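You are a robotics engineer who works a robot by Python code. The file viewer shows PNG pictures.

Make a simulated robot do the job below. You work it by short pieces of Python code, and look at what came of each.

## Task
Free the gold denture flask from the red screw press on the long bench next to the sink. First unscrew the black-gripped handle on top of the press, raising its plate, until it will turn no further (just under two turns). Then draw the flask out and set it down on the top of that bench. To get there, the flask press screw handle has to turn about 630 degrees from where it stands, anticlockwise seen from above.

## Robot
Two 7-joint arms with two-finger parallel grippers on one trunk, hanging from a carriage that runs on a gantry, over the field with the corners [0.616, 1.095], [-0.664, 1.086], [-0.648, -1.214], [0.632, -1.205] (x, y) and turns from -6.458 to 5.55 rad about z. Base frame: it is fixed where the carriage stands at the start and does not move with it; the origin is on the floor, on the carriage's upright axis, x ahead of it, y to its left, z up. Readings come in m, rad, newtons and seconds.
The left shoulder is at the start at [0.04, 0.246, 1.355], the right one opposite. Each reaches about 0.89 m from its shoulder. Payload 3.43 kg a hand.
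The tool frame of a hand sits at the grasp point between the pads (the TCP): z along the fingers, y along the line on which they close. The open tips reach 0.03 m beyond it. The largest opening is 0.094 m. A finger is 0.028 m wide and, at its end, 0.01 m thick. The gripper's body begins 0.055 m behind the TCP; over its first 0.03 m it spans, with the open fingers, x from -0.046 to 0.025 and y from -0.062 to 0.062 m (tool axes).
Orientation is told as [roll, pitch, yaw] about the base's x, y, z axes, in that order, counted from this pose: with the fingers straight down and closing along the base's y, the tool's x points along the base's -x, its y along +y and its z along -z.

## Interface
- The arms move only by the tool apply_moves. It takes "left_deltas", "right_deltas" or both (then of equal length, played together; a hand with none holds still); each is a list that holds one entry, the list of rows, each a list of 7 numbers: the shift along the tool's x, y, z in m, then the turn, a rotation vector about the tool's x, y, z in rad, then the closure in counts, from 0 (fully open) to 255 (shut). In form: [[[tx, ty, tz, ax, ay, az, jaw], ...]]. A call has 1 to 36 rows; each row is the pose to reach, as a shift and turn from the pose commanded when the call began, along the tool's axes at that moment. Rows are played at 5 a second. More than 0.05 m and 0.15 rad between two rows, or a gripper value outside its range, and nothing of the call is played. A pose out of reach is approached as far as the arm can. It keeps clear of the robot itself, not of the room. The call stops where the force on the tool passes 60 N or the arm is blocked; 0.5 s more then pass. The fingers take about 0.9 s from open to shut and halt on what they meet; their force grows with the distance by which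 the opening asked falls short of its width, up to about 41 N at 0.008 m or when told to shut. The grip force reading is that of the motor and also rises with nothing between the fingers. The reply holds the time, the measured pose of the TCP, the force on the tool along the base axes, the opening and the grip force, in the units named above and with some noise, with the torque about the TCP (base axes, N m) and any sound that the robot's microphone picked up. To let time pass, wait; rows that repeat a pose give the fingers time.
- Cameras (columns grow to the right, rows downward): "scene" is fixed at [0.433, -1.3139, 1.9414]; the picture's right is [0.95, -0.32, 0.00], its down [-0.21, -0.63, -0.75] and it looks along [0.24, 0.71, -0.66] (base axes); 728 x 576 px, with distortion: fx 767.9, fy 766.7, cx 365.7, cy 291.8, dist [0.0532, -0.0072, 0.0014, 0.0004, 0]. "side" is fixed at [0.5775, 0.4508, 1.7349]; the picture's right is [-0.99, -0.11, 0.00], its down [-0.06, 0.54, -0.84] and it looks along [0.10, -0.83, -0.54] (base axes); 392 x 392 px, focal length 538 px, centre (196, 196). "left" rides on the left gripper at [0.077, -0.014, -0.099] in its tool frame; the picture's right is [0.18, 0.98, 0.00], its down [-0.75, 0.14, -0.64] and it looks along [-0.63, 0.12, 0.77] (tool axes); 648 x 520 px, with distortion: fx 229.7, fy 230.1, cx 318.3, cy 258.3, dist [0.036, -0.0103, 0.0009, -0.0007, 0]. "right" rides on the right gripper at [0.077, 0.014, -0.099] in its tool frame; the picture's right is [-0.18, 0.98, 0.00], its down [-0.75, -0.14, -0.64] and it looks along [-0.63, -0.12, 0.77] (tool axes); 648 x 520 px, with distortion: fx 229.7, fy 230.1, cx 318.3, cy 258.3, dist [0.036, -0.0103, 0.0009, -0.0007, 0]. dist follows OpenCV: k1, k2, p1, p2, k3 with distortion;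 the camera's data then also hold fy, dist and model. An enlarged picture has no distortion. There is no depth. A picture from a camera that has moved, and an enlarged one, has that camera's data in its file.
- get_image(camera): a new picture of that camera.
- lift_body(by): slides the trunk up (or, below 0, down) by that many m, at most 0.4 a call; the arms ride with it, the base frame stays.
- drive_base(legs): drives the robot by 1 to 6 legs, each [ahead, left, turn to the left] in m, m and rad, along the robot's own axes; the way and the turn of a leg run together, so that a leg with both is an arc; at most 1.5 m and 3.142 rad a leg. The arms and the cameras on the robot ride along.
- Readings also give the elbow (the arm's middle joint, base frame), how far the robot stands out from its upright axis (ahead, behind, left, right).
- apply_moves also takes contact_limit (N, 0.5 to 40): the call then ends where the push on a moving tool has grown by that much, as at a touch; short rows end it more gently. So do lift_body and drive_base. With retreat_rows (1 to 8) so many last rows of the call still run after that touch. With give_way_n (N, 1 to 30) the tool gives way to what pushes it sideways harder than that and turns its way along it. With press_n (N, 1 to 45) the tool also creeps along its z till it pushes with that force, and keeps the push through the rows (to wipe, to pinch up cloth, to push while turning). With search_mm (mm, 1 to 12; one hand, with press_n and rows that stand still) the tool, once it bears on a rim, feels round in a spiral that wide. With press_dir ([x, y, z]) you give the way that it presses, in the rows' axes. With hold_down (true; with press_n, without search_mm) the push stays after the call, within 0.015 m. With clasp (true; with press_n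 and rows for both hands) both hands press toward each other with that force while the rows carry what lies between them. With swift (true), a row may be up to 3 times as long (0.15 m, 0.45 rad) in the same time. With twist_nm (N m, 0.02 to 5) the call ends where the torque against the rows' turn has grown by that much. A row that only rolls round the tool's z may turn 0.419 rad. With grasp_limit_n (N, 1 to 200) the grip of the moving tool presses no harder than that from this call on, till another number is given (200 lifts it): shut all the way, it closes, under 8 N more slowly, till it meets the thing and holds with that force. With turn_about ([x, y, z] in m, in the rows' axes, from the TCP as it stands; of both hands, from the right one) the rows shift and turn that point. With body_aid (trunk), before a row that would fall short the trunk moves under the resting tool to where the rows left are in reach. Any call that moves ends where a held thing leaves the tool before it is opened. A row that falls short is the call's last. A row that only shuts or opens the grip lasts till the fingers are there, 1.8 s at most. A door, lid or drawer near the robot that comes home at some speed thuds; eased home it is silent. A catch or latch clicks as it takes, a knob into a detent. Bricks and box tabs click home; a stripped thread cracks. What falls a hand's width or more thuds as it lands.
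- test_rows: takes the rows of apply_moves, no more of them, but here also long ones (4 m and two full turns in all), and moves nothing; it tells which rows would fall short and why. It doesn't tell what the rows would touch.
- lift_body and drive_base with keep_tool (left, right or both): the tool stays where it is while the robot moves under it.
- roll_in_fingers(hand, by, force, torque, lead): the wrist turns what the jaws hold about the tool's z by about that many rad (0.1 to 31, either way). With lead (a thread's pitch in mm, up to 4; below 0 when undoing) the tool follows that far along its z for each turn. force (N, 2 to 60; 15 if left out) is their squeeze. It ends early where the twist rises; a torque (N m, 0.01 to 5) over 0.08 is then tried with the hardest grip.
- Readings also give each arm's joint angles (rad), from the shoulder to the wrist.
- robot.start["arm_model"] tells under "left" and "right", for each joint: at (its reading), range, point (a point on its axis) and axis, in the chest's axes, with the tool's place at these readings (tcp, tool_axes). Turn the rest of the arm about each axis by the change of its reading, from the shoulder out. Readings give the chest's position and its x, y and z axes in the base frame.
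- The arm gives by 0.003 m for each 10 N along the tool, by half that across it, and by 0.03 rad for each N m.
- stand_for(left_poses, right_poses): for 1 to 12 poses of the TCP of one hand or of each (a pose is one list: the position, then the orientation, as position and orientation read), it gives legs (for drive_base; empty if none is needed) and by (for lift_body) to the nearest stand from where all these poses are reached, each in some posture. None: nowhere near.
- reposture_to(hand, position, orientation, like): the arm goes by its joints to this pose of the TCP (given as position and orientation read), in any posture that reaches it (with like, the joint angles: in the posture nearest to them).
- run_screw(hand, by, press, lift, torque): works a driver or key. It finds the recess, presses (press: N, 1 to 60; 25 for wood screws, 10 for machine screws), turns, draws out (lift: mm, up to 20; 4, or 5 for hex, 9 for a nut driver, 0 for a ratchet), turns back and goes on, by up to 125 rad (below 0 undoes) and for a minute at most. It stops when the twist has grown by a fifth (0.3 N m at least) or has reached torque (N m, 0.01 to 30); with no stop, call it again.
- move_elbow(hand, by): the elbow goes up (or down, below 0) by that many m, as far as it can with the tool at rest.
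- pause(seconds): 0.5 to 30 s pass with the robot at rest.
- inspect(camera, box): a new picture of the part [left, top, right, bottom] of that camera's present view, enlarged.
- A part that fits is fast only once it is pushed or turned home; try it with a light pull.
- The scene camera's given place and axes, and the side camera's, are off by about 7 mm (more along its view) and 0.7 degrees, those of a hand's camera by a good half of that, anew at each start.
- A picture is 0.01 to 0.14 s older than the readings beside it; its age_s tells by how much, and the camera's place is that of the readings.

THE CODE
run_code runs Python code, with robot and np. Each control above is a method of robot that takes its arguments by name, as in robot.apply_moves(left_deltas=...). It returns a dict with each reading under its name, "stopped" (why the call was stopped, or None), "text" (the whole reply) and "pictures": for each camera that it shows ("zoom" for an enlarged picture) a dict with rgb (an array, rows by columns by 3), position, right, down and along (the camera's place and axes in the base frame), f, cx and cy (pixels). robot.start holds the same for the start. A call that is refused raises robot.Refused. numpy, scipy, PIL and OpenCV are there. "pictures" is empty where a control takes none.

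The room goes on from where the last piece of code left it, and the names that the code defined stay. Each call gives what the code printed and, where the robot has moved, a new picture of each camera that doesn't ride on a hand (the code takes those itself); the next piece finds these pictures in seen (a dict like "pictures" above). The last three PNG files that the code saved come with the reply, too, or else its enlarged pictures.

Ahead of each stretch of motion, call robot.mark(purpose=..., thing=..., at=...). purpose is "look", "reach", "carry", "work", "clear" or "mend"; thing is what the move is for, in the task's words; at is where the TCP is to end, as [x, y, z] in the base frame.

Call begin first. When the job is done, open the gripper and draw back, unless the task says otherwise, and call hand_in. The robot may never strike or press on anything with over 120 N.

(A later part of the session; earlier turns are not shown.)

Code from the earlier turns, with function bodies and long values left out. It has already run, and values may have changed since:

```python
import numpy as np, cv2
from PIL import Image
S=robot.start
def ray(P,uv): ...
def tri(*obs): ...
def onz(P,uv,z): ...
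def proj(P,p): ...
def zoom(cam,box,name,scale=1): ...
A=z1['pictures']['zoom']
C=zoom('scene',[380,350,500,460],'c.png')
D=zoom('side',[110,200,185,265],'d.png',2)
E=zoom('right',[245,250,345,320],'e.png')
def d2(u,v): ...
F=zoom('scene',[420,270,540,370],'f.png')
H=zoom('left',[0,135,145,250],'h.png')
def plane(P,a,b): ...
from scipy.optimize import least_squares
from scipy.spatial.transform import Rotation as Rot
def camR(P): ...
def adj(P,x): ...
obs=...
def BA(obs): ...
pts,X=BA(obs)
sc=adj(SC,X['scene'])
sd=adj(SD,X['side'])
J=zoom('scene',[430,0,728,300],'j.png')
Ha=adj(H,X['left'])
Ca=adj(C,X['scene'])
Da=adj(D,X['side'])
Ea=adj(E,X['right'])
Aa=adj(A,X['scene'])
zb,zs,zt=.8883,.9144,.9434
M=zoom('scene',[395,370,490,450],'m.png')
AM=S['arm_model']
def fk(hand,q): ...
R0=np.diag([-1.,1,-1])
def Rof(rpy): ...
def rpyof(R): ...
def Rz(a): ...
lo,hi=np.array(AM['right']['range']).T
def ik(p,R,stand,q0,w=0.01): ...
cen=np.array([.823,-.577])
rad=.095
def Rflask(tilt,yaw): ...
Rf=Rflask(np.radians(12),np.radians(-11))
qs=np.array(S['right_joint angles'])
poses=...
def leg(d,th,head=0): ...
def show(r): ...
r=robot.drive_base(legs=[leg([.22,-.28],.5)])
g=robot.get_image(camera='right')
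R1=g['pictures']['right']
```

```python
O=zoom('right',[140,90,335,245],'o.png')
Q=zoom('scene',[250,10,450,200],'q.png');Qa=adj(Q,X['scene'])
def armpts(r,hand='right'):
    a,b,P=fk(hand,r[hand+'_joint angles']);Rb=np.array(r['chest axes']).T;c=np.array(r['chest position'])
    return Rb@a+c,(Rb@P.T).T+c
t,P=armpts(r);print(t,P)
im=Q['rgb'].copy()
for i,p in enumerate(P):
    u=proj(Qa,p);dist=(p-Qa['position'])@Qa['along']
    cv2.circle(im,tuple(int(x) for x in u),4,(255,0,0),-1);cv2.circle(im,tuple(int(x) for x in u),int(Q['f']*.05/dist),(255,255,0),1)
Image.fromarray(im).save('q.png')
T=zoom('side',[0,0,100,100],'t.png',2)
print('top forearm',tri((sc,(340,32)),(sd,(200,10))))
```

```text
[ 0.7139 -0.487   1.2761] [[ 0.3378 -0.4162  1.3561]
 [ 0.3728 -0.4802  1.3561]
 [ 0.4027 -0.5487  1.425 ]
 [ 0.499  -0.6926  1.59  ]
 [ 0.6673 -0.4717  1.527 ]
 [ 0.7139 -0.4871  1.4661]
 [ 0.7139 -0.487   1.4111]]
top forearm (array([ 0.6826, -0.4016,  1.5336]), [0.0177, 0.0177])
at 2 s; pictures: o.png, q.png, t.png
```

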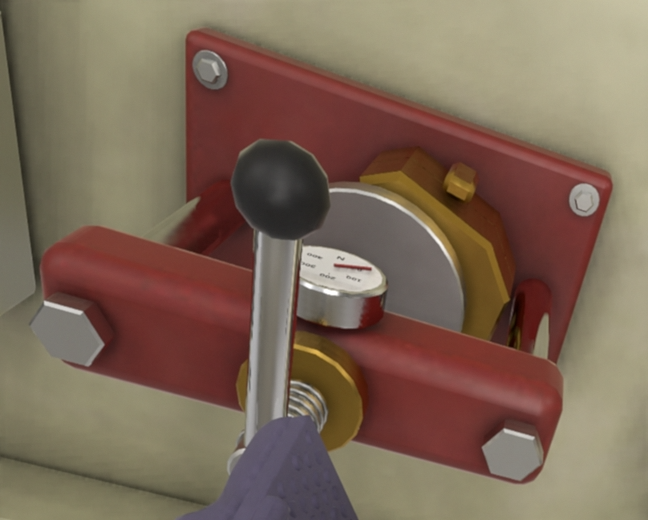

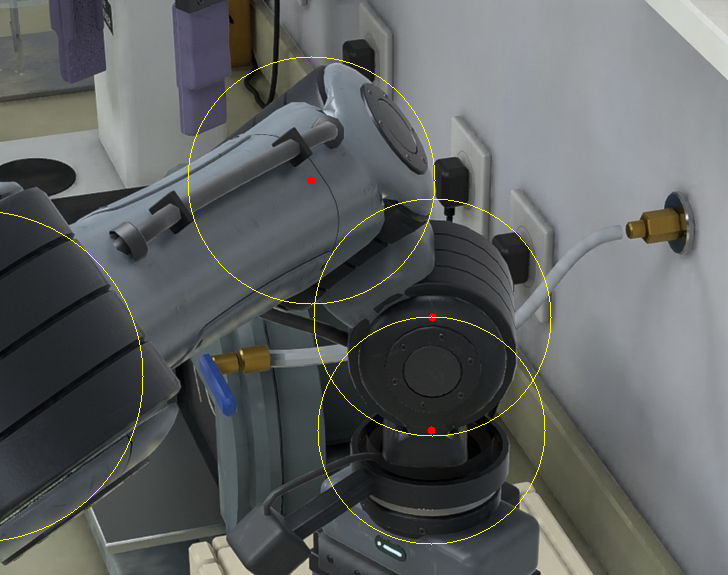

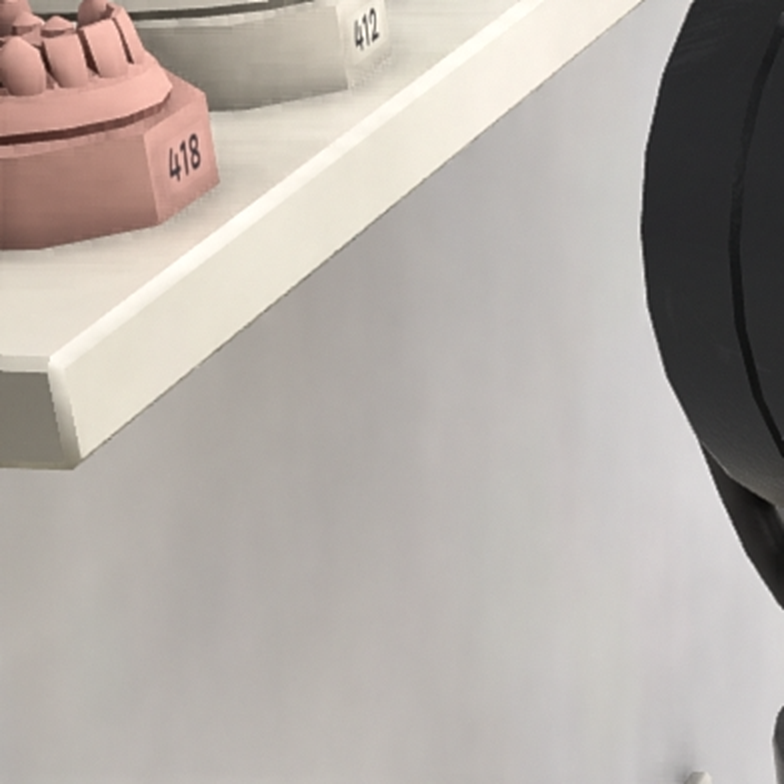

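```python
obs['boltN'].append(('right',O,(208,72)));obs['boltF'].append(('right',O,(584,203)))
obs['ball'].append(('right',O,(281,190)));obs['topboltF'].append(('right',O,(512,456)))
obs['topboltN']=[('scene',M,(630,196)),('right',O,(68,334))]
obs['lugtop'].append(('right',O,(458,186)));obs['c2bot'].append(('right',O,(417,148)))
pts,X=BA(obs)
Ja=adj(J,X['scene']);Ta=adj(T,X['side'])
n1,o1=plane(Ja,(148,0),(728,558));n2,o2=plane(Ta,d2(82,464),d2(645,0))
for y in(-.8,-.57,-.3,0):
    xz=np.linalg.solve([[n1[0],n1[2]],[n2[0],n2[2]]],[n1@o1-n1[1]*y,n2@o2-n2[1]*y]);print('shelf low',y,xz)
print('412',tri((Ja,(248,43)),(Ta,d2(366,27))))
stand=[.2196,-.2834,1.356,.5];q=np.array(r['right_joint angles'])
for p in ([.8,-.577,1.2],[.86,-.577,1.18],[.918,-.577,1.175]):
    q,e,P=ik(p,Rof([0,0,0]),stand,q);print(q,P[3],P[4])
```

```text
boltN [ 0.7599 -0.6785  0.8897] [0.0023 0.0034 0.0037]
boltF [ 0.7591 -0.4675  0.8886] [0.0021 0.0027 0.0038]
topboltF [ 0.8244 -0.4807  1.0746] [0.002  0.0025 0.003 ]
screwtop [ 0.8251 -0.5742  1.1329] [0.0021 0.0028 0.0028]
griptop [ 0.9202 -0.5732  1.1928] [0.0023 0.0029 0.0028]
ball [ 0.7244 -0.5739  1.1273] [0.002  0.0027 0.0028]
c2bot [ 0.7622 -0.5669  0.8843] [0.0022 0.003  0.0037]
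c2seam [ 0.7619 -0.5667  0.9107] [0.0022 0.003  0.0036]
c2top [ 0.7616 -0.5663  0.9399] [0.0021 0.003  0.0035]
lugtop [ 0.7635 -0.5364  0.9303] [0.0021 0.0029 0.0035]
topboltN [ 0.8253 -0.6653  1.0749] [0.0023 0.0032 0.0032]
scene [-0.0021  0.0005 -0.0144 -0.0015 -0.0034 -0.009 ]
side [ 0.0013  0.0011  0.0017  0.001  -0.0002 -0.0008]
left [ 0.0003  0.0005  0.0026 -0.0005  0.002   0.0018]
right [ 0.0021 -0.0008 -0.0027  0.0027  0.0104 -0.0012]
cost 17.794294990781744
shelf low -0.8 [0.8832 1.5134]
shelf low -0.57 [0.8822 1.5131]
shelf low -0.3 [0.8811 1.5128]
shelf low 0 [0.8798 1.5124]
412 (array([ 0.9083, -0.3916,  1.5263]), [0.0022, 0.0022])
[-0.0683  2.2009 -0.1635  1.8954 -1.1239  0.5164  2.4841] [ 0.5441 -0.7019  1.549 ] [ 0.7694 -0.5534  1.458 ]
[-0.3553  2.228  -0.0324  1.6601 -1.0475  0.5672  2.4274] [ 0.5903 -0.6677  1.5385] [ 0.8282 -0.5495  1.436 ]
[-0.6177  2.2741  0.117   1.3794 -1.0495  0.66    2.332 ] [ 0.6305 -0.6312  1.5189] [ 0.8848 -0.5423  1.4268]
at 2 s; pictures: none, as the robot has not moved
```

```python
from scipy.spatial.transform import Slerp
cmd={'p':np.array(r['right_position']),'R':Rof(r['right_orientation']),'j':0}
def sync(r): cmd['p']=np.array(r['right_position']);cmd['R']=Rof(r['right_orientation'])
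def rows_of(poses):
    out=[]
    for p,R,j in poses:
        out.append([float(x) for x in np.r_[cmd['R'].T@(np.array(p)-cmd['p']),Rot.from_matrix(cmd['R'].T@R).as_rotvec(),j]])
    return [out]
def play(poses,**kw):
    global r
    r=robot.apply_moves(right_deltas=rows_of(poses),**kw)
    if r['stopped']: sync(r)
    else: cmd['p']=np.array(poses[-1][0],float);cmd['R']=poses[-1][1]
    cmd['j']=poses[-1][2];show(r);return r
def path(p1,R1,j1=None,via=None,n=None,v=.03,w=.1):
    p0,Ra,j0=cmd['p'],cmd['R'],cmd['j'];p1=np.array(p1,float);j1=j0 if j1 is None else j1
    ctrl=[p0]+[np.array(x,float) for x in (via or [])]+[p1]
    Ln=sum(np.linalg.norm(a-b) for a,b in zip(ctrl,ctrl[1:]));rv=Rot.from_matrix(Ra.T@R1).as_rotvec()
    n=n or max(2,int(np.ceil(max(Ln/v,np.linalg.norm(rv)/w))))
    out=[]
    for i in range(1,n+1):
        t=i/n;s=.3*t+.7*(3*t*t-2*t**3);c=list(ctrl)
        while len(c)>1: c=[a*(1-s)+b*s for a,b in zip(c,c[1:])]
        out.append((c[0],Ra@Rot.from_rotvec(rv*s).as_matrix(),j0+(j1-j0)*s))
    return out
def hand(name='r.png'):
    P=robot.get_image(camera='right')['pictures']['right'];Image.fromarray(P['rgb']).save(name);return P
ps=path([.872,-.5735,1.177],Rof([0,0,0]),via=[[.79,-.5735,1.19]],n=10)
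print(robot.test_rows(right_deltas=rows_of(ps+[([.92,-.5735,1.175],Rof([0,0,0]),0)]))['text'])
robot.mark(purpose='reach',thing='black-gripped handle of the press',at=[.92,-.5735,1.175])
play(ps);R2=hand()
print(proj(adj(R2,X['right']),pts['griptop']));print(armpts(r))
U=zoom('right',[240,170,400,300],'u.png')
```

```text
every row is in reach
stopped: None
clock: 4.9
right_position: [0.8732, -0.5725, 1.1756]
right_orientation: [0.001, 0.001, 0.002]
right_force: [-0.3, 0.4, -0.2]
right_moment: [0.01, 0.02, 0.02]
right_width: 0.0939
right_finger_force: 0.1
right_joint angles: [-0.426, 2.22, 0.037, 1.602, -1.072, 0.569, 2.405]
right_elbow: [0.603, -0.6629, 1.5298]
right joints allow a turn about the tool's z of: [0.698, -5.585]
trunk travel left (down, up): [-0.748, 0.033]
robot x, y, heading: [0.2224, -0.2865, 0.5]
stands out: [0.589, 0.094, 0.318, 0.628]
chest position: [0.2199, -0.2839, 1.3561]
chest axes: [[0.8773, 0.4799, 0.0], [-0.4799, 0.8773, 0.0], [0.0, 0.0, 1.0]]
[322.1773 330.4776]
(array([ 0.8731, -0.5722,  1.1773]), array([[ 0.3381, -0.4167,  1.3561],
       [ 0.3731, -0.4807,  1.3561],
       [ 0.4343, -0.5395,  1.4121],
       [ 0.6019, -0.6623,  1.5306],
       [ 0.842 , -0.5441,  1.4333],
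       [ 0.8732, -0.5724,  1.3673],
       [ 0.8732, -0.5722,  1.3123]]))
at 5 s; pictures: scene, side, r.png, u.png
```

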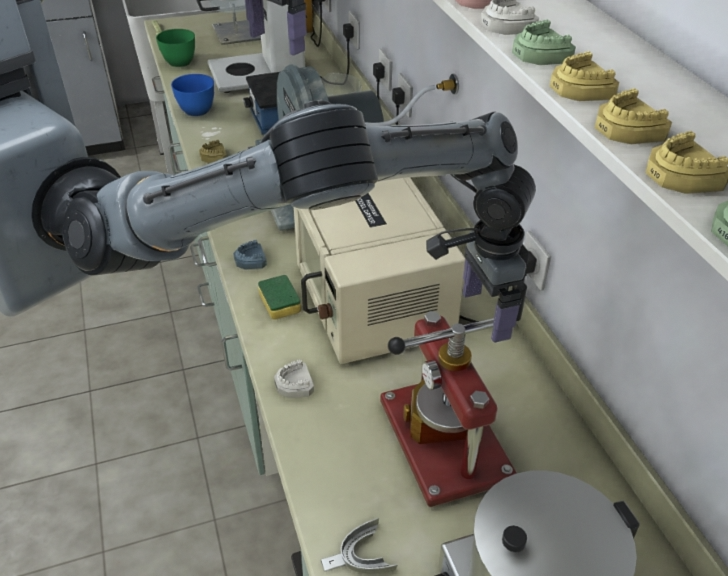

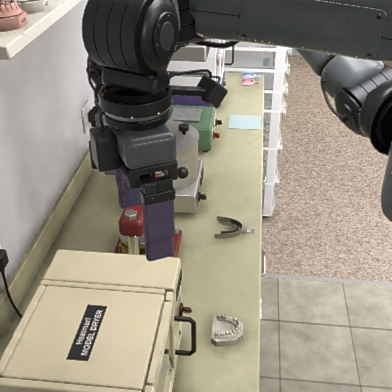

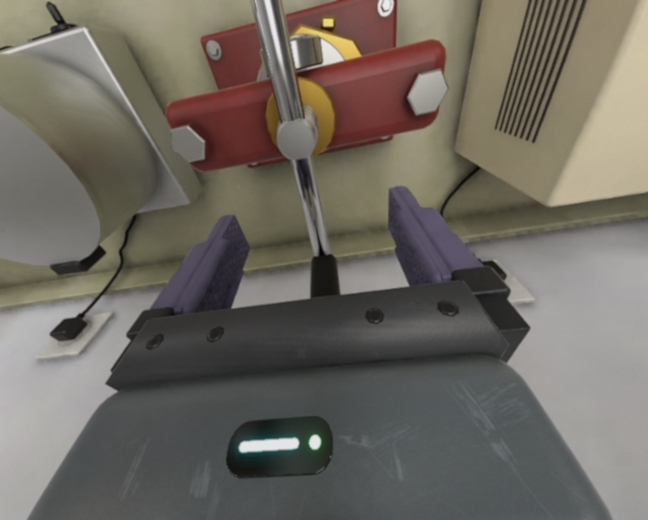

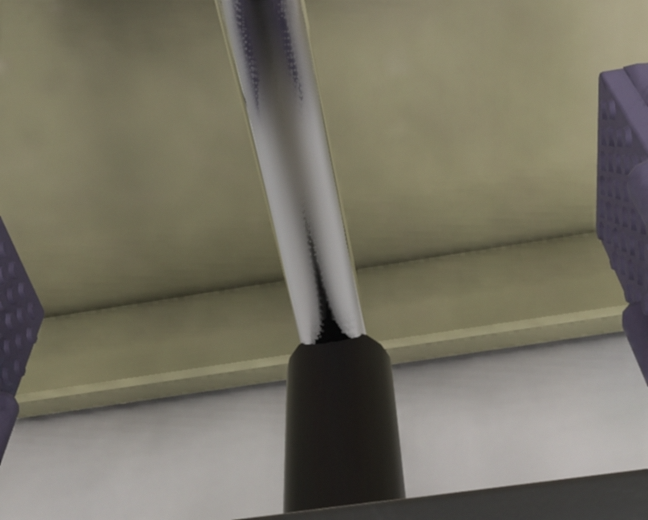

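```python
V=zoom('right',[160,0,460,200],'v.png')
W=zoom('right',[255,105,345,175],'w.png')
Va=adj(V,X['right']);Wa=adj(W,X['right'])
for n in ['screwtop','topboltF','topboltN','boltN','boltF','lugtop']: print(n,proj(Va,pts[n]))
print(proj(Wa,pts['screwtop']))
print(proj(adj(U,X['right']),[.9202,-.5732,1.15]))
```

```text
screwtop [281.3803 336.2925]
topboltF [569.4663 233.5861]
topboltN [ 55.8111 342.9987]
boltN [111.8803 139.5675]
boltF [483.5304  44.8402]
lugtop [359.5325  77.9501]
[257.65   295.8247]
[327.6661 446.9283]
at 5 s; pictures: v.png, w.png
```

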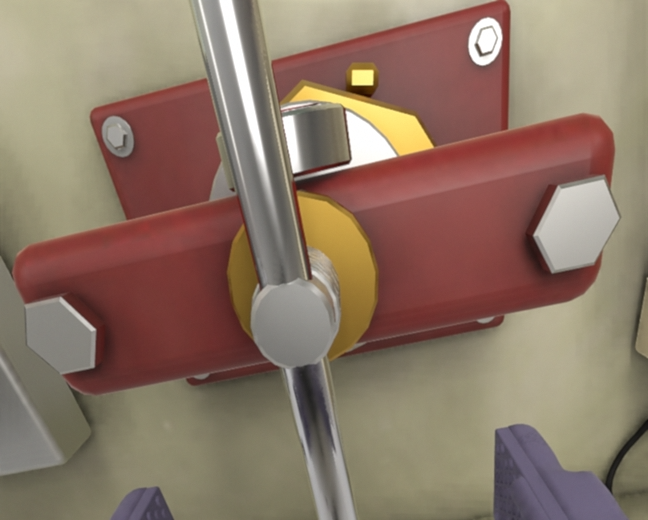

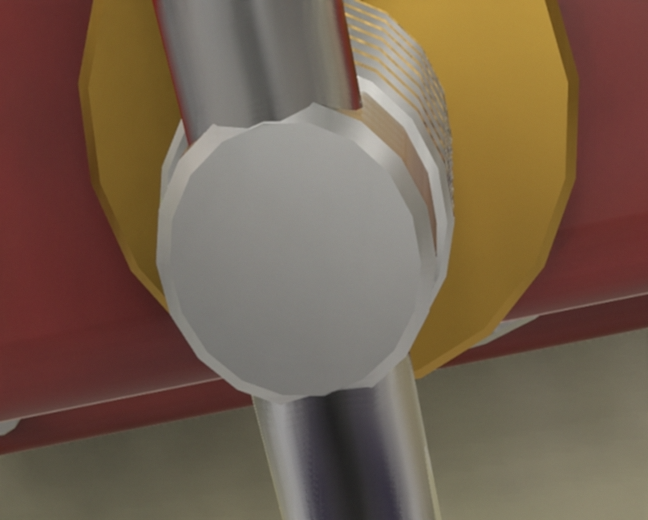

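```python
obs['screwtop'].append(('right',W,(294,263)));obs['topboltF'].append(('right',V,(577,227)));obs['topboltN'].append(('right',V,(60,336)))
obs['boltN'].append(('right',V,(115,135)));obs['boltF'].append(('right',V,(487,39)));obs['lugtop'].append(('right',V,(363,77)))
obs['c2top'].append(('right',V,(302,80)))
pts,X=BA(obs)
print(onz(adj(W,X['right']),(294,263),pts['screwtop'][2]))
Ua=adj(U,X['right'])
for uv in [(342,430),(286,435),(398,425)]:
    o,d=ray(Ua,uv);print(o+d*(pts['griptop'][0]-o[0])/d[0])
print(np.linalg.norm((pts['griptop']-pts['screwtop'])[:2]),W['position'],V['position'],U['position'],R2['position'])
```

```text
boltN [ 0.7617 -0.6747  0.8892] [0.0011 0.0011 0.0031]
boltF [ 0.7604 -0.4645  0.8886] [0.001 0.001 0.003]
topboltF [ 0.8257 -0.478   1.0741] [0.0011 0.001  0.0026]
screwtop [ 0.8264 -0.5707  1.1321] [0.0011 0.0011 0.0026]
griptop [ 0.9213 -0.57    1.1919] [0.0014 0.0014 0.0026]
ball [ 0.7261 -0.5711  1.1266] [0.0011 0.0011 0.0025]
c2bot [ 0.7638 -0.5636  0.884 ] [0.0011 0.0011 0.0031]
c2seam [ 0.7636 -0.5635  0.9104] [0.0012 0.0011 0.003 ]
c2top [ 0.7632 -0.563   0.9395] [0.001  0.001  0.0029]
lugtop [ 0.7655 -0.5335  0.9296] [0.001  0.001  0.0029]
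topboltN [ 0.8267 -0.6617  1.0742] [0.0012 0.0011 0.0028]
scene [-0.0016 -0.     -0.0086 -0.0007 -0.0033 -0.0098]
side [ 0.001   0.0012  0.0025 -0.0008 -0.0016 -0.0006]
left [ 0.0005  0.0009  0.0045 -0.0012  0.0041  0.0016]
right [ 0.0024  0.0006  0.0001  0.0034  0.0148 -0.0006]
cost 20.93937793711183
[ 0.8262 -0.5703  1.1321]
[ 0.9213 -0.5695  1.1465]
[ 0.9213 -0.5806  1.1458]
[ 0.9213 -0.5586  1.1472]
0.09496130707538274 [ 0.7954 -0.5563  1.2746] [ 0.7954 -0.5563  1.2746] [ 0.7954 -0.5563  1.2746] [ 0.7954 -0.5563  1.2746]
at 5 s; pictures: none, as the robot has not moved
```

```python
Y1=zoom('right',[205,195,280,275],'y1.png');Y2=zoom('right',[370,172,445,252],'y2.png')
def totool(p,r=None,P=None):
    # use the camera's nominal mount
    Rc=camR(P);Rm=np.array([[-.1847,.9828,0],[-.7541,-.1414,-.6414],[-.6303,-.1187,.7672]]).T
    Rt=Rc@Rm.T;t=np.array(P['position'])-Rt@np.array([.077,.014,-.099]);return Rt,t
def tooly(P,uv,z=.03,x=None):
    Rt,t=totool(None,P=P);o,d=ray(adj(P,x) if x is not None else P,uv);o=Rt.T@(o-t);d=Rt.T@d;return o+d*(z-o[2])/d[2]
for x in (None,X['right']): print(tooly(R2,(235,215),x=x),tooly(R2,(389,188),x=x))
print(totool(None,P=R2))
```

```text
[ 0.0156 -0.0509  0.03  ] [0.0157 0.0442 0.03  ]
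[ 0.0144 -0.0463  0.03  ] [0.0149 0.0488 0.03  ]
(array([[-1.0001, -0.0015, -0.0018],
       [-0.0015,  1.    ,  0.0013],
       [ 0.0017,  0.0017, -1.    ]]), array([ 0.8722, -0.5701,  1.1754]))
at 5 s; pictures: y1.png, y2.png
```

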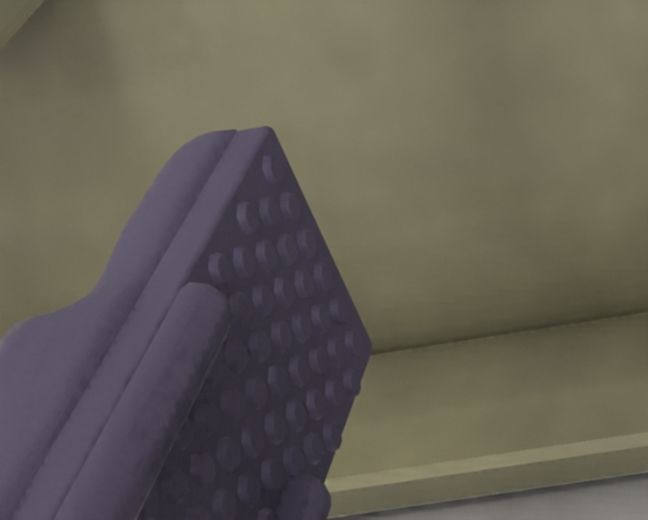

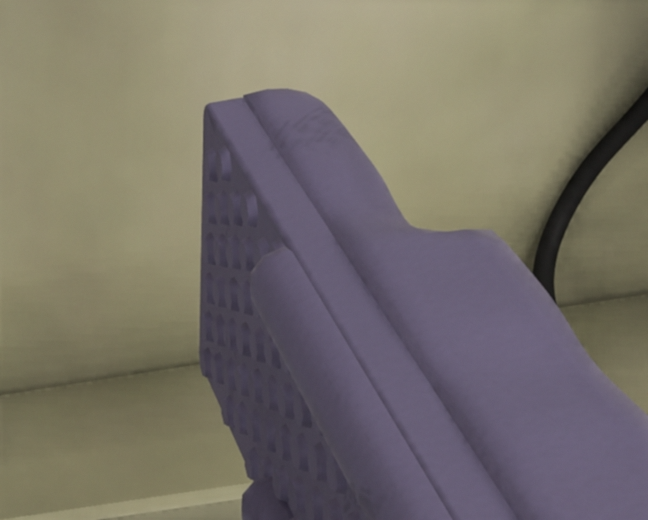

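```python
cen=np.array([.826,-.575]);a0=np.radians(.5);zg=1.176
def crank(a,pitch=.005): return np.r_[cen+rad*np.array([np.cos(a+a0),np.sin(a+a0)]),zg+pitch*a/(2*np.pi)]
robot.mark(purpose='reach',thing='black-gripped handle of the press',at=[float(x) for x in crank(0)])
ps=path(crank(0),cmd['R'],j1=120,n=4);ps+=[(crank(0),cmd['R'],255)]
play(ps,grasp_limit_n=30);R3=hand()
U0=zoom('right',[270,185,370,295],'u.png')
G0=zoom('scene',[460,250,580,350],'g.png')
```

```text
stopped: None
clock: 8.3
right_position: [0.9218, -0.5738, 1.1766]
right_orientation: [0.001, 0.0, 0.004]
right_force: [0.0, 0.2, 0.1]
right_moment: [0.01, 0.02, -0.01]
right_width: 0.0218
right_finger_force: 24.7
right_joint angles: [-0.625, 2.3, 0.098, 1.374, -1.018, 0.686, 2.351]
right_elbow: [0.6318, -0.6205, 1.5218]
right joints allow a turn about the tool's z of: [0.873, -5.76]
trunk travel left (down, up): [-0.748, 0.033]
robot x, y, heading: [0.2224, -0.2865, 0.5]
stands out: [0.589, 0.094, 0.318, 0.645]
chest position: [0.2199, -0.2838, 1.3561]
chest axes: [[0.8773, 0.4799, 0.0], [-0.4799, 0.8773, 0.0], [0.0, 0.0, 1.0]]
at 8 s; pictures: scene, side, r.png, u.png, g.png
```

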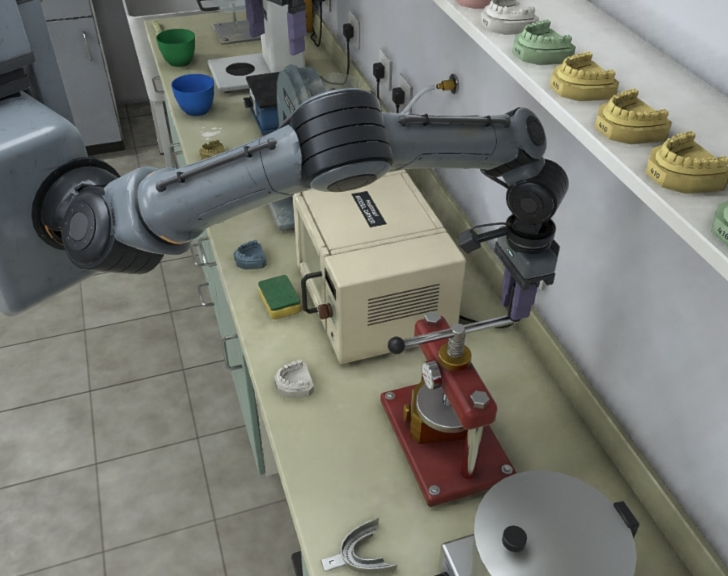

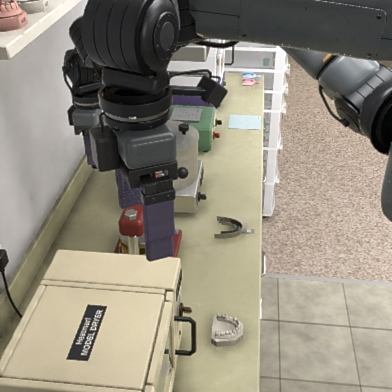

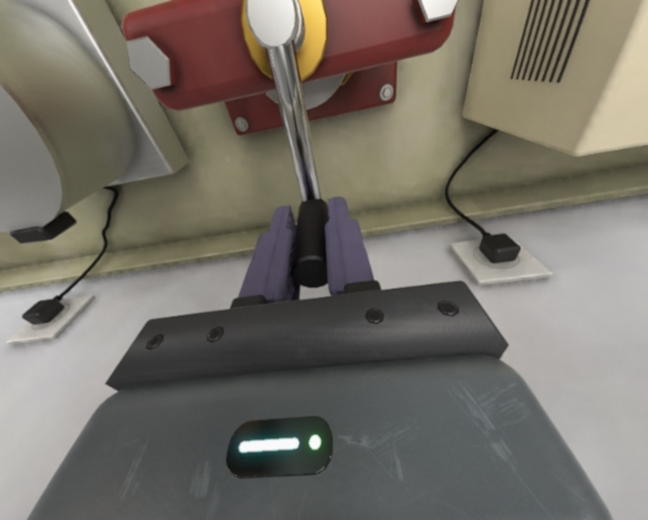

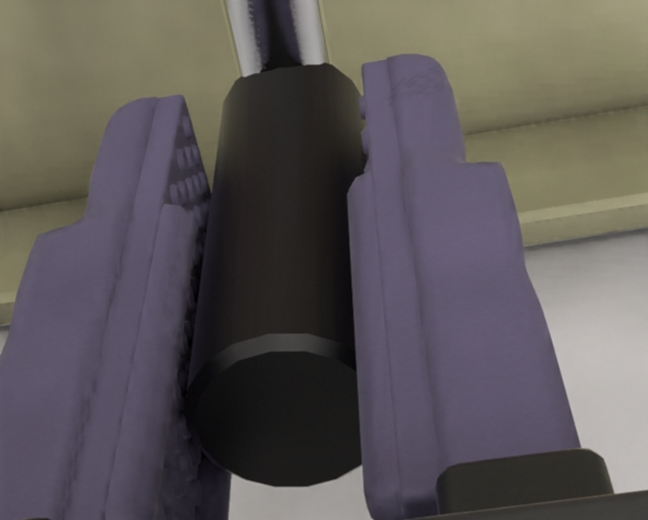

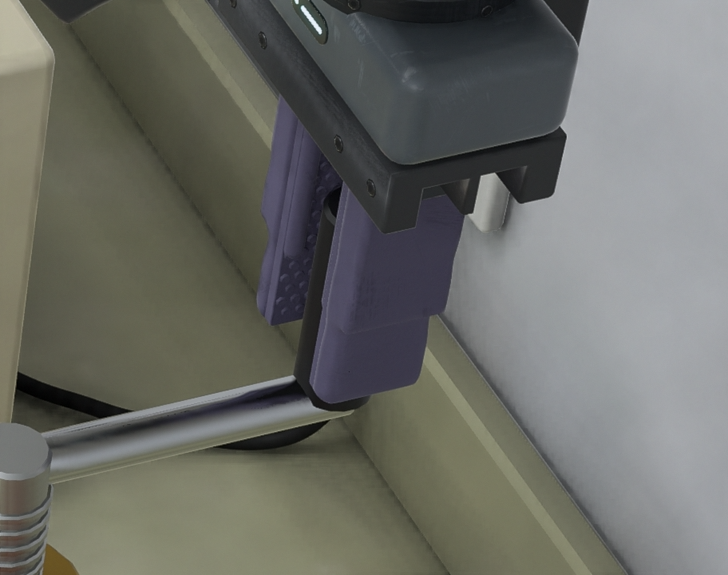

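```python
pitch=.006
robot.mark(purpose='work',thing='black-gripped handle of the press',at=[float(x) for x in crank(np.radians(34),pitch)])
Rc=cmd['R']
play([(crank(np.radians(a),pitch),Rc,255) for a in (3,8,14,21,28,34)])
R4=hand();U1=zoom('right',[270,185,370,295],'u.png')
```

```text
stopped: None
clock: 10.1
right_position: [0.9054, -0.5231, 1.1765]
right_orientation: [-0.001, 0.003, 0.007]
right_force: [0.6, -2.6, 0.0]
right_moment: [0.05, 0.02, 0.08]
right_width: 0.0215
right_finger_force: 23.2
right_joint angles: [-0.625, 2.321, 0.187, 1.482, -1.033, 0.637, 2.47]
right_elbow: [0.6308, -0.6159, 1.5262]
right joints allow a turn about the tool's z of: [0.698, -5.76]
trunk travel left (down, up): [-0.748, 0.033]
robot x, y, heading: [0.2224, -0.2865, 0.5]
stands out: [0.589, 0.094, 0.318, 0.593]
chest position: [0.219, -0.283, 1.3548]
chest axes: [[0.8773, 0.4799, -0.0001], [-0.4799, 0.8773, -0.0002], [0.0, 0.0002, 1.0]]
at 10 s; pictures: scene, side, r.png, u.png
```

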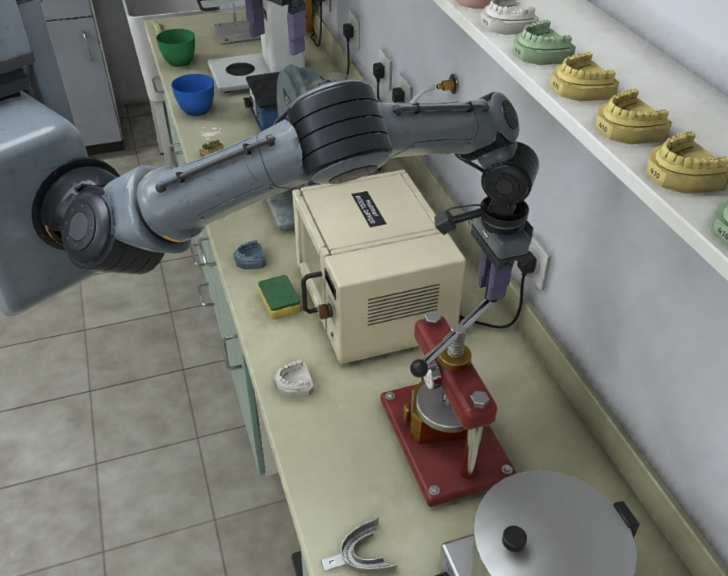

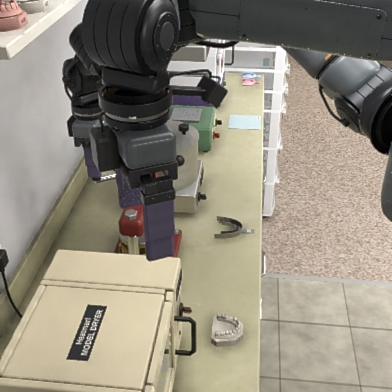

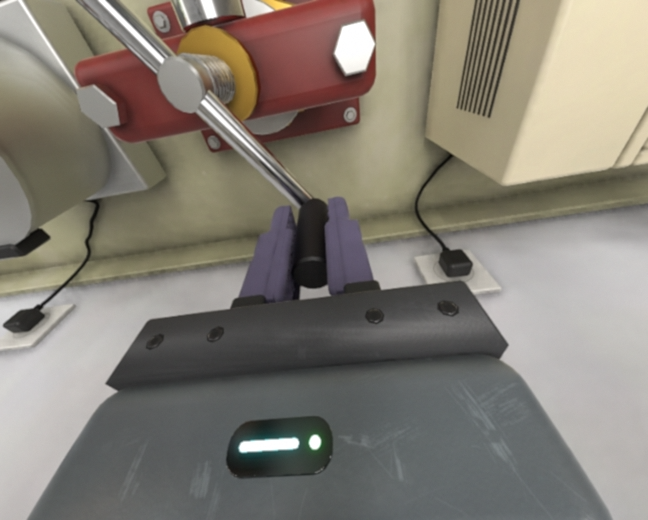

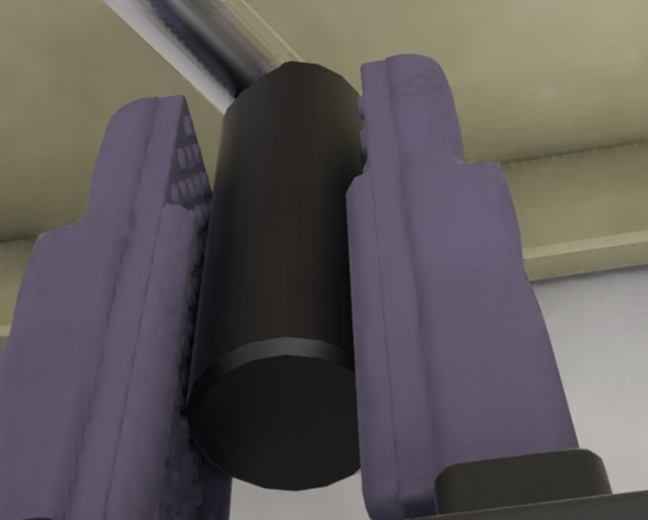

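```python
def stroke(a_from,a_to,rel,step=8.4,j=255):
    n=int(np.ceil(abs(a_to-a_from)/step))
    return [(crank(np.radians(a),pitch),Rof([0,0,np.radians(a-rel)]),j) for a in np.linspace(a_from,a_to,n+1)[1:]]
W=zoom('right',[140,45,230,120],'w.png')
ps=stroke(34,180,34)
t=robot.test_rows(right_deltas=rows_of(stroke(34,320,34)))['text'];print(t)
if 'every row' in t:
    robot.mark(purpose='work',thing='black-gripped handle of the press',at=[float(x) for x in ps[-1][0]])
    play(ps);print(cmd['p'])
    R4=hand();U1=zoom('right',[270,185,370,295],'u.png')
```

```text
right hand would fall short: row 23, 24, 25, 26, 27, 28, 29, 30, 31, 32, 33, 34, 35 (row 23: joint 5, 7 at its end (1 is at the shoulder); short by 0.003 m and 2.269 rad; another posture of the arm reaches the last pose; with body_aid the robot looks for a place from which the rows are in reach)
at 10 s; pictures: scene, side, w.png
```

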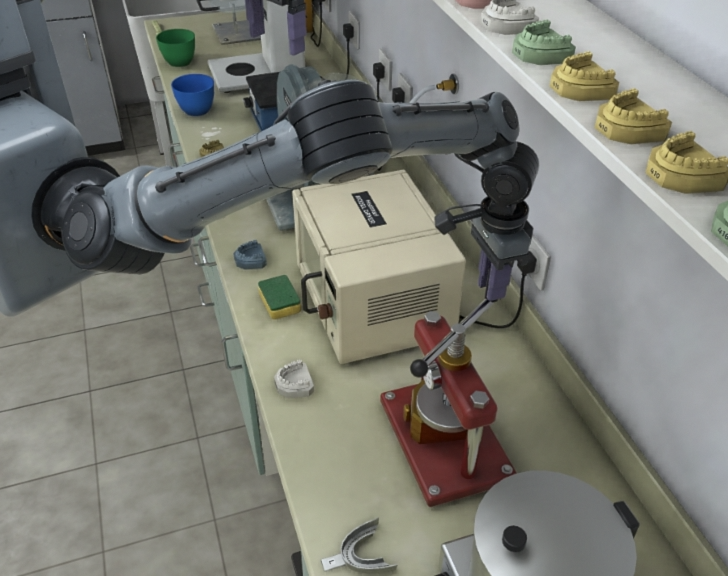

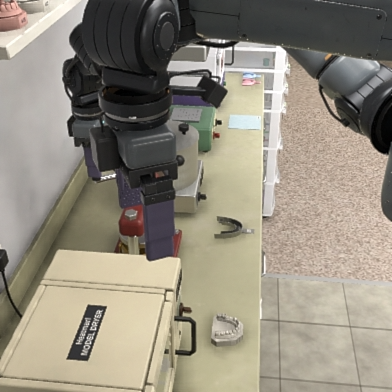

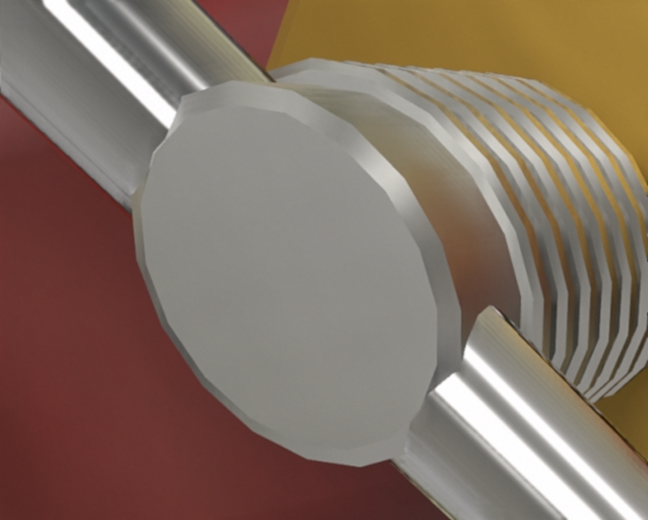

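```python
def rows_of(poses):
    out=[];prev=np.zeros(3)
    for p,R,j in poses:
        v=Rot.from_matrix(cmd['R'].T@R).as_rotvec();n=np.linalg.norm(v)
        if n>1e-6: v=min([v/n*(n+2*np.pi*k) for k in (-1,0,1)],key=lambda w:np.linalg.norm(w-prev))
        prev=v
        out.append([float(x) for x in np.r_[cmd['R'].T@(np.array(p)-cmd['p']),v,j]])
    return [out]
t=robot.test_rows(right_deltas=rows_of(stroke(34,320,34)))['text'];print(t)
if 'every row' in t:
    ps=stroke(34,170,34)
    robot.mark(purpose='work',thing='black-gripped handle of the press',at=[float(x) for x in ps[-1][0]])
    play(ps);print(cmd['p'])
    R4=hand();U1=zoom('right',[270,185,370,295],'u.png')
```

```text
every row is in reach
stopped: None
clock: 13.9
right_position: [0.7345, -0.5591, 1.1768]
right_orientation: [0.0, 0.001, 2.381]
right_force: [7.4, 0.2, -7.3]
right_moment: [-0.06, -0.08, 0.12]
right_width: 0.0216
right_finger_force: 22.4
right_joint angles: [0.054, 2.32, -0.353, 2.18, -0.904, 0.457, 0.298]
right_elbow: [0.5086, -0.6985, 1.5829]
right joints allow a turn about the tool's z of: [2.793, -3.316]
trunk travel left (down, up): [-0.748, 0.033]
robot x, y, heading: [0.2225, -0.2864, 0.5]
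stands out: [0.589, 0.094, 0.318, 0.591]
chest position: [0.2191, -0.2826, 1.355]
chest axes: [[0.8772, 0.4801, 0.0003], [-0.4801, 0.8772, 0.0003], [-0.0001, -0.0004, 1.0]]
[ 0.7323 -0.5593  1.1788]
at 14 s; pictures: scene, side, r.png, u.png
```

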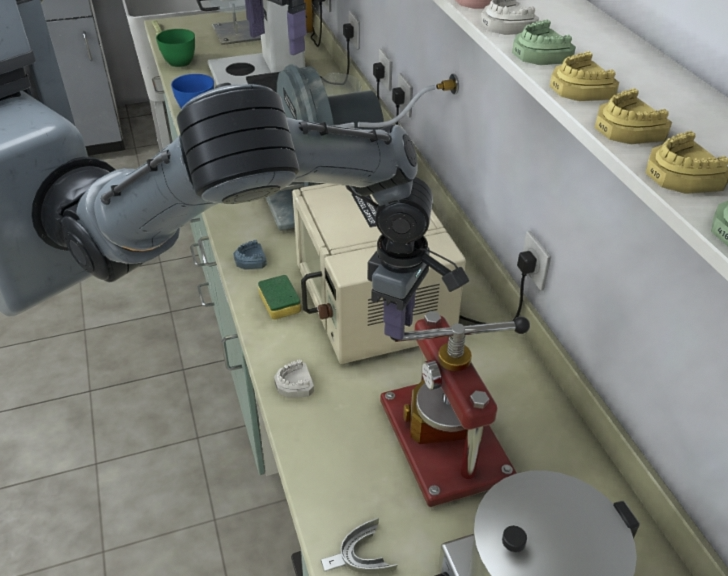

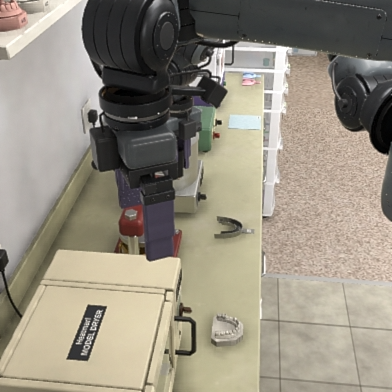

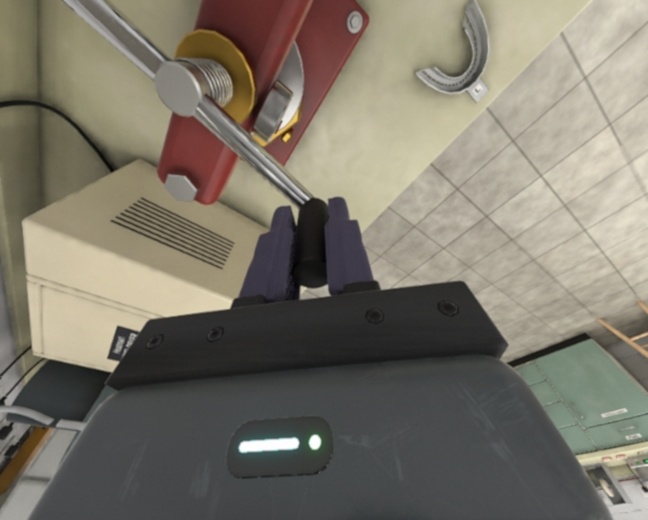

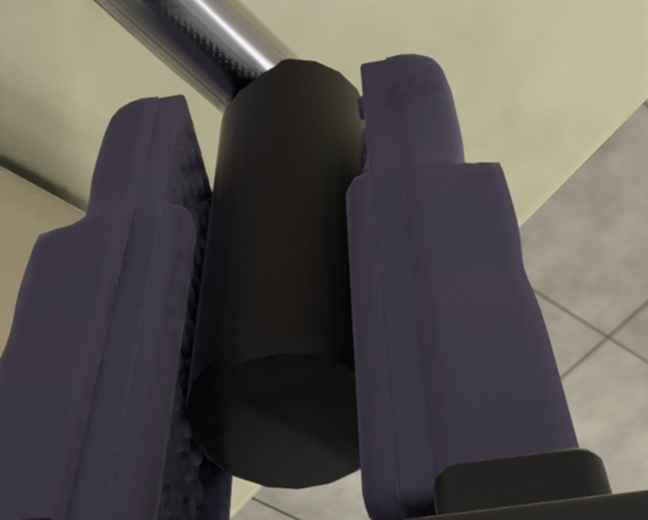

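```python
F2=zoom('scene',[420,270,540,370],'f.png');M2=zoom('scene',[395,370,490,450],'m.png')
Image.fromarray(np.hstack([F['rgb'][250:575,100:400],F2['rgb'][250:575,100:400]])).resize((1200,650)).save('f.png')
Image.fromarray(np.hstack([M['rgb'][:,50:600],M2['rgb'][:,50:600]])).save('m.png')
```

```text
at 14 s; pictures: f.png, m.png
```

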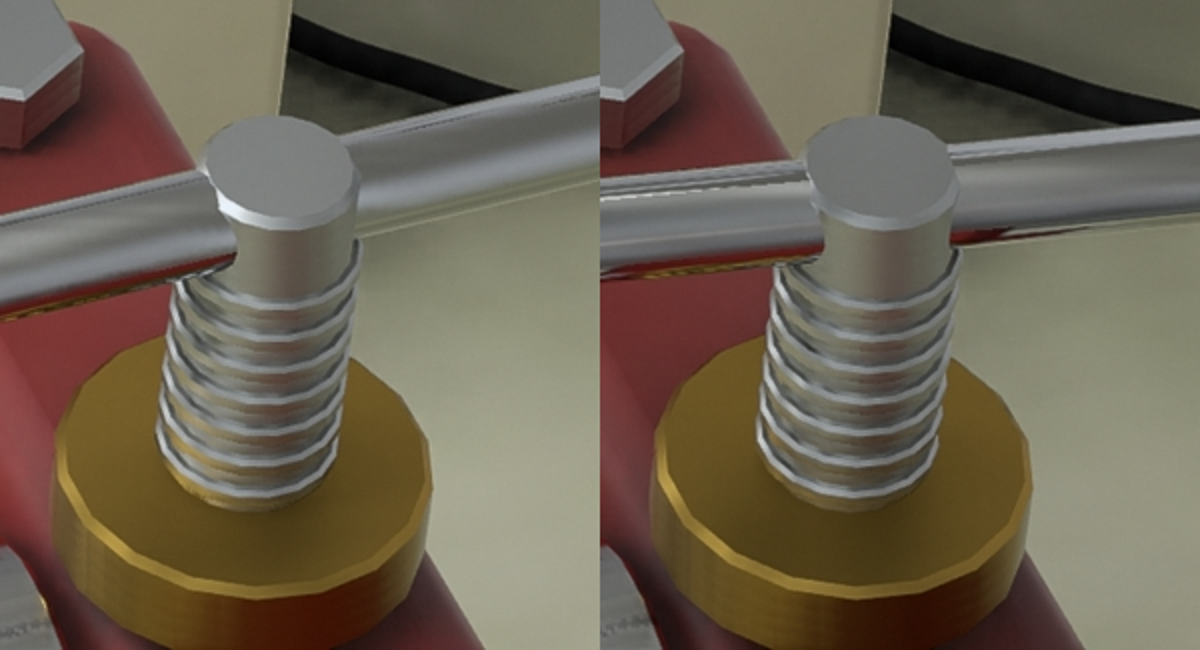

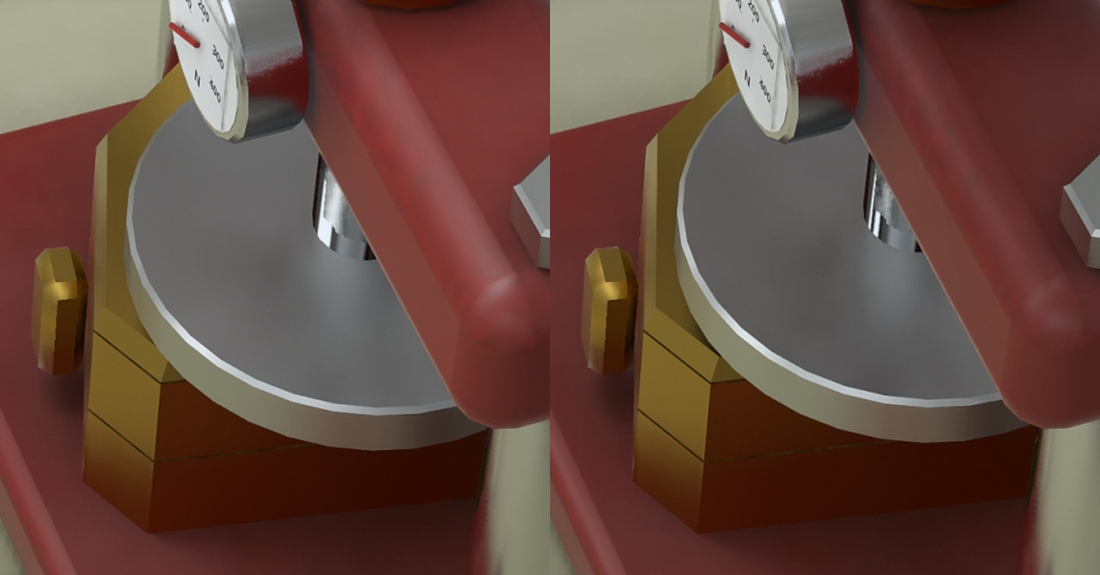

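```python
pitch=0.;cen=np.array([.8266,-.575]);rad=.0945;zg=1.1763
ps=stroke(170,325,34)
robot.mark(purpose='work',thing='black-gripped handle of the press',at=[float(x) for x in ps[-1][0]])
play(ps);print(cmd['p'])
R4=hand();U1=zoom('right',[270,185,370,295],'u.png');print(armpts(r)[1][3:6])
```

```text
stopped: None
clock: 18.0
right_position: [0.9036, -0.6292, 1.1767]
right_orientation: [0.0, 0.005, -1.204]
right_force: [-5.4, 3.0, 0.9]
right_moment: [0.0, 0.01, -0.05]
right_width: 0.0216
right_finger_force: 23.2
right_joint angles: [-0.508, 2.454, -0.36, 1.48, -0.531, 0.824, -2.534]
right_elbow: [0.6114, -0.6041, 1.5637]
right joints allow a turn about the tool's z of: [5.934, -0.524]
trunk travel left (down, up): [-0.748, 0.033]
robot x, y, heading: [0.2223, -0.2865, 0.5]
stands out: [0.588, 0.094, 0.318, 0.686]
chest position: [0.2187, -0.2827, 1.3547]
chest axes: [[0.8774, 0.4798, -0.0003], [-0.4798, 0.8774, 0.0004], [0.0005, -0.0002, 1.0]]
[ 0.9045 -0.6285  1.1763]
[[ 0.6105 -0.6039  1.5629]
 [ 0.8564 -0.597   1.4195]
 [ 0.9039 -0.629   1.3662]]
at 18 s; pictures: scene, side, r.png, u.png
```

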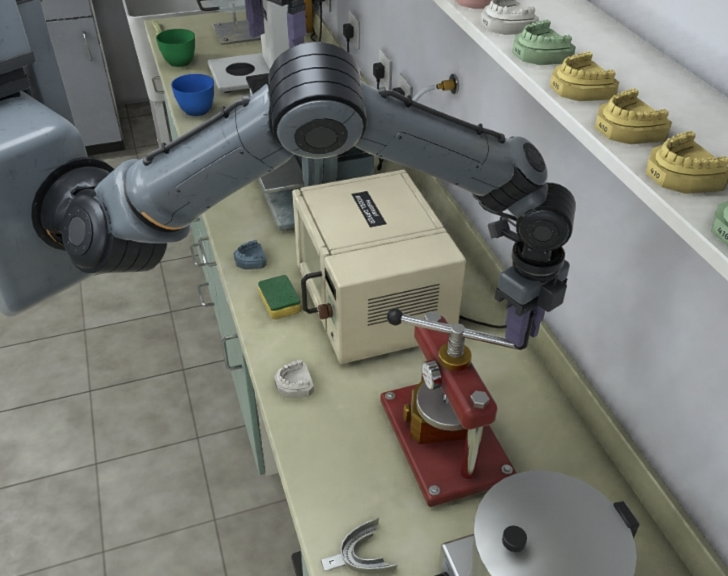

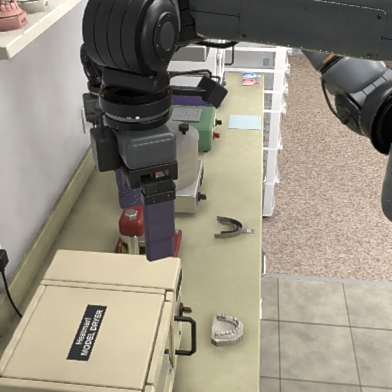

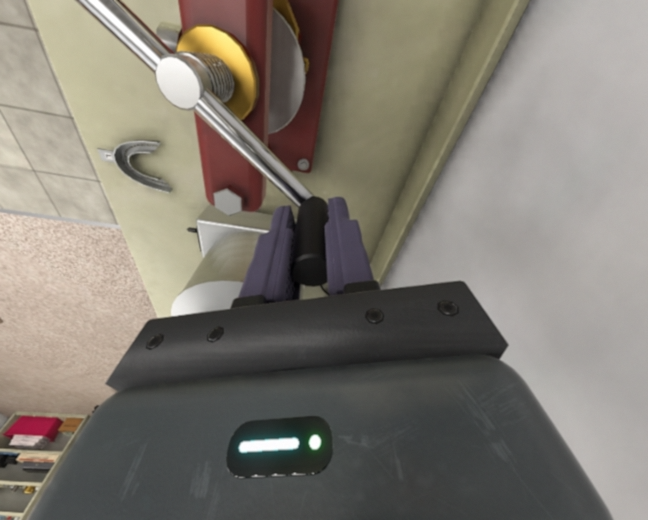

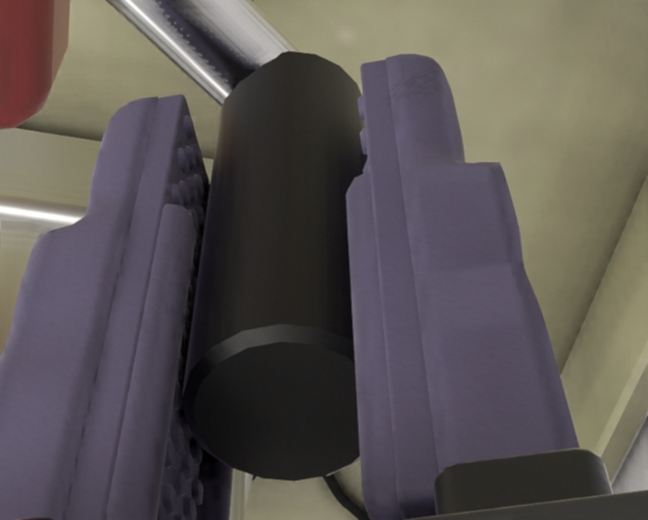

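```python
p=cmd['p'].copy()
ps=[(p,cmd['R'],135)]+[(p,Rof([0,0,np.radians(y)]),135) for y in np.linspace(291,-25,15)[1:]]
ps+=[(p,ps[-1][1],255)]
t=robot.test_rows(right_deltas=rows_of(ps))['text'];print(t)
if 'every row' in t:
    robot.mark(purpose='reach',thing='black-gripped handle of the press',at=[float(x) for x in p])
    play(ps);R4=hand();U1=zoom('right',[270,185,370,295],'u.png')
    cen=np.array([.8266,-.5735]);d=p[:2]-cen;rad=np.linalg.norm(d);a0=np.arctan2(d[1],d[0])+2*np.pi-np.radians(325);print(rad,np.degrees(a0))
    print(robot.test_rows(right_deltas=rows_of(stroke(325,655,350,step=10)))['text'])
```

```text
every row is in reach
stopped: None
clock: 24.6
right_position: [0.9066, -0.628, 1.1766]
right_orientation: [0.0, -0.005, -0.438]
right_force: [-0.4, -0.4, 0.2]
right_moment: [0.04, -0.03, 0.0]
right_width: 0.0216
right_finger_force: 24.8
right_joint angles: [-0.562, 2.105, 0.211, 1.325, -1.271, 0.529, 2.555]
right_elbow: [0.6151, -0.6756, 1.4895]
right joints allow a turn about the tool's z of: [0.524, -6.109]
trunk travel left (down, up): [-0.748, 0.033]
robot x, y, heading: [0.2224, -0.2864, 0.5]
stands out: [0.589, 0.094, 0.318, 0.68]
chest position: [0.219, -0.2829, 1.3543]
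chest axes: [[0.8773, 0.48, 0.0], [-0.48, 0.8773, 0.0], [0.0, 0.0, 1.0]]
0.09535762249641183 -0.24278710781015536
every row is in reach
at 25 s; pictures: scene, side, r.png, u.png
```

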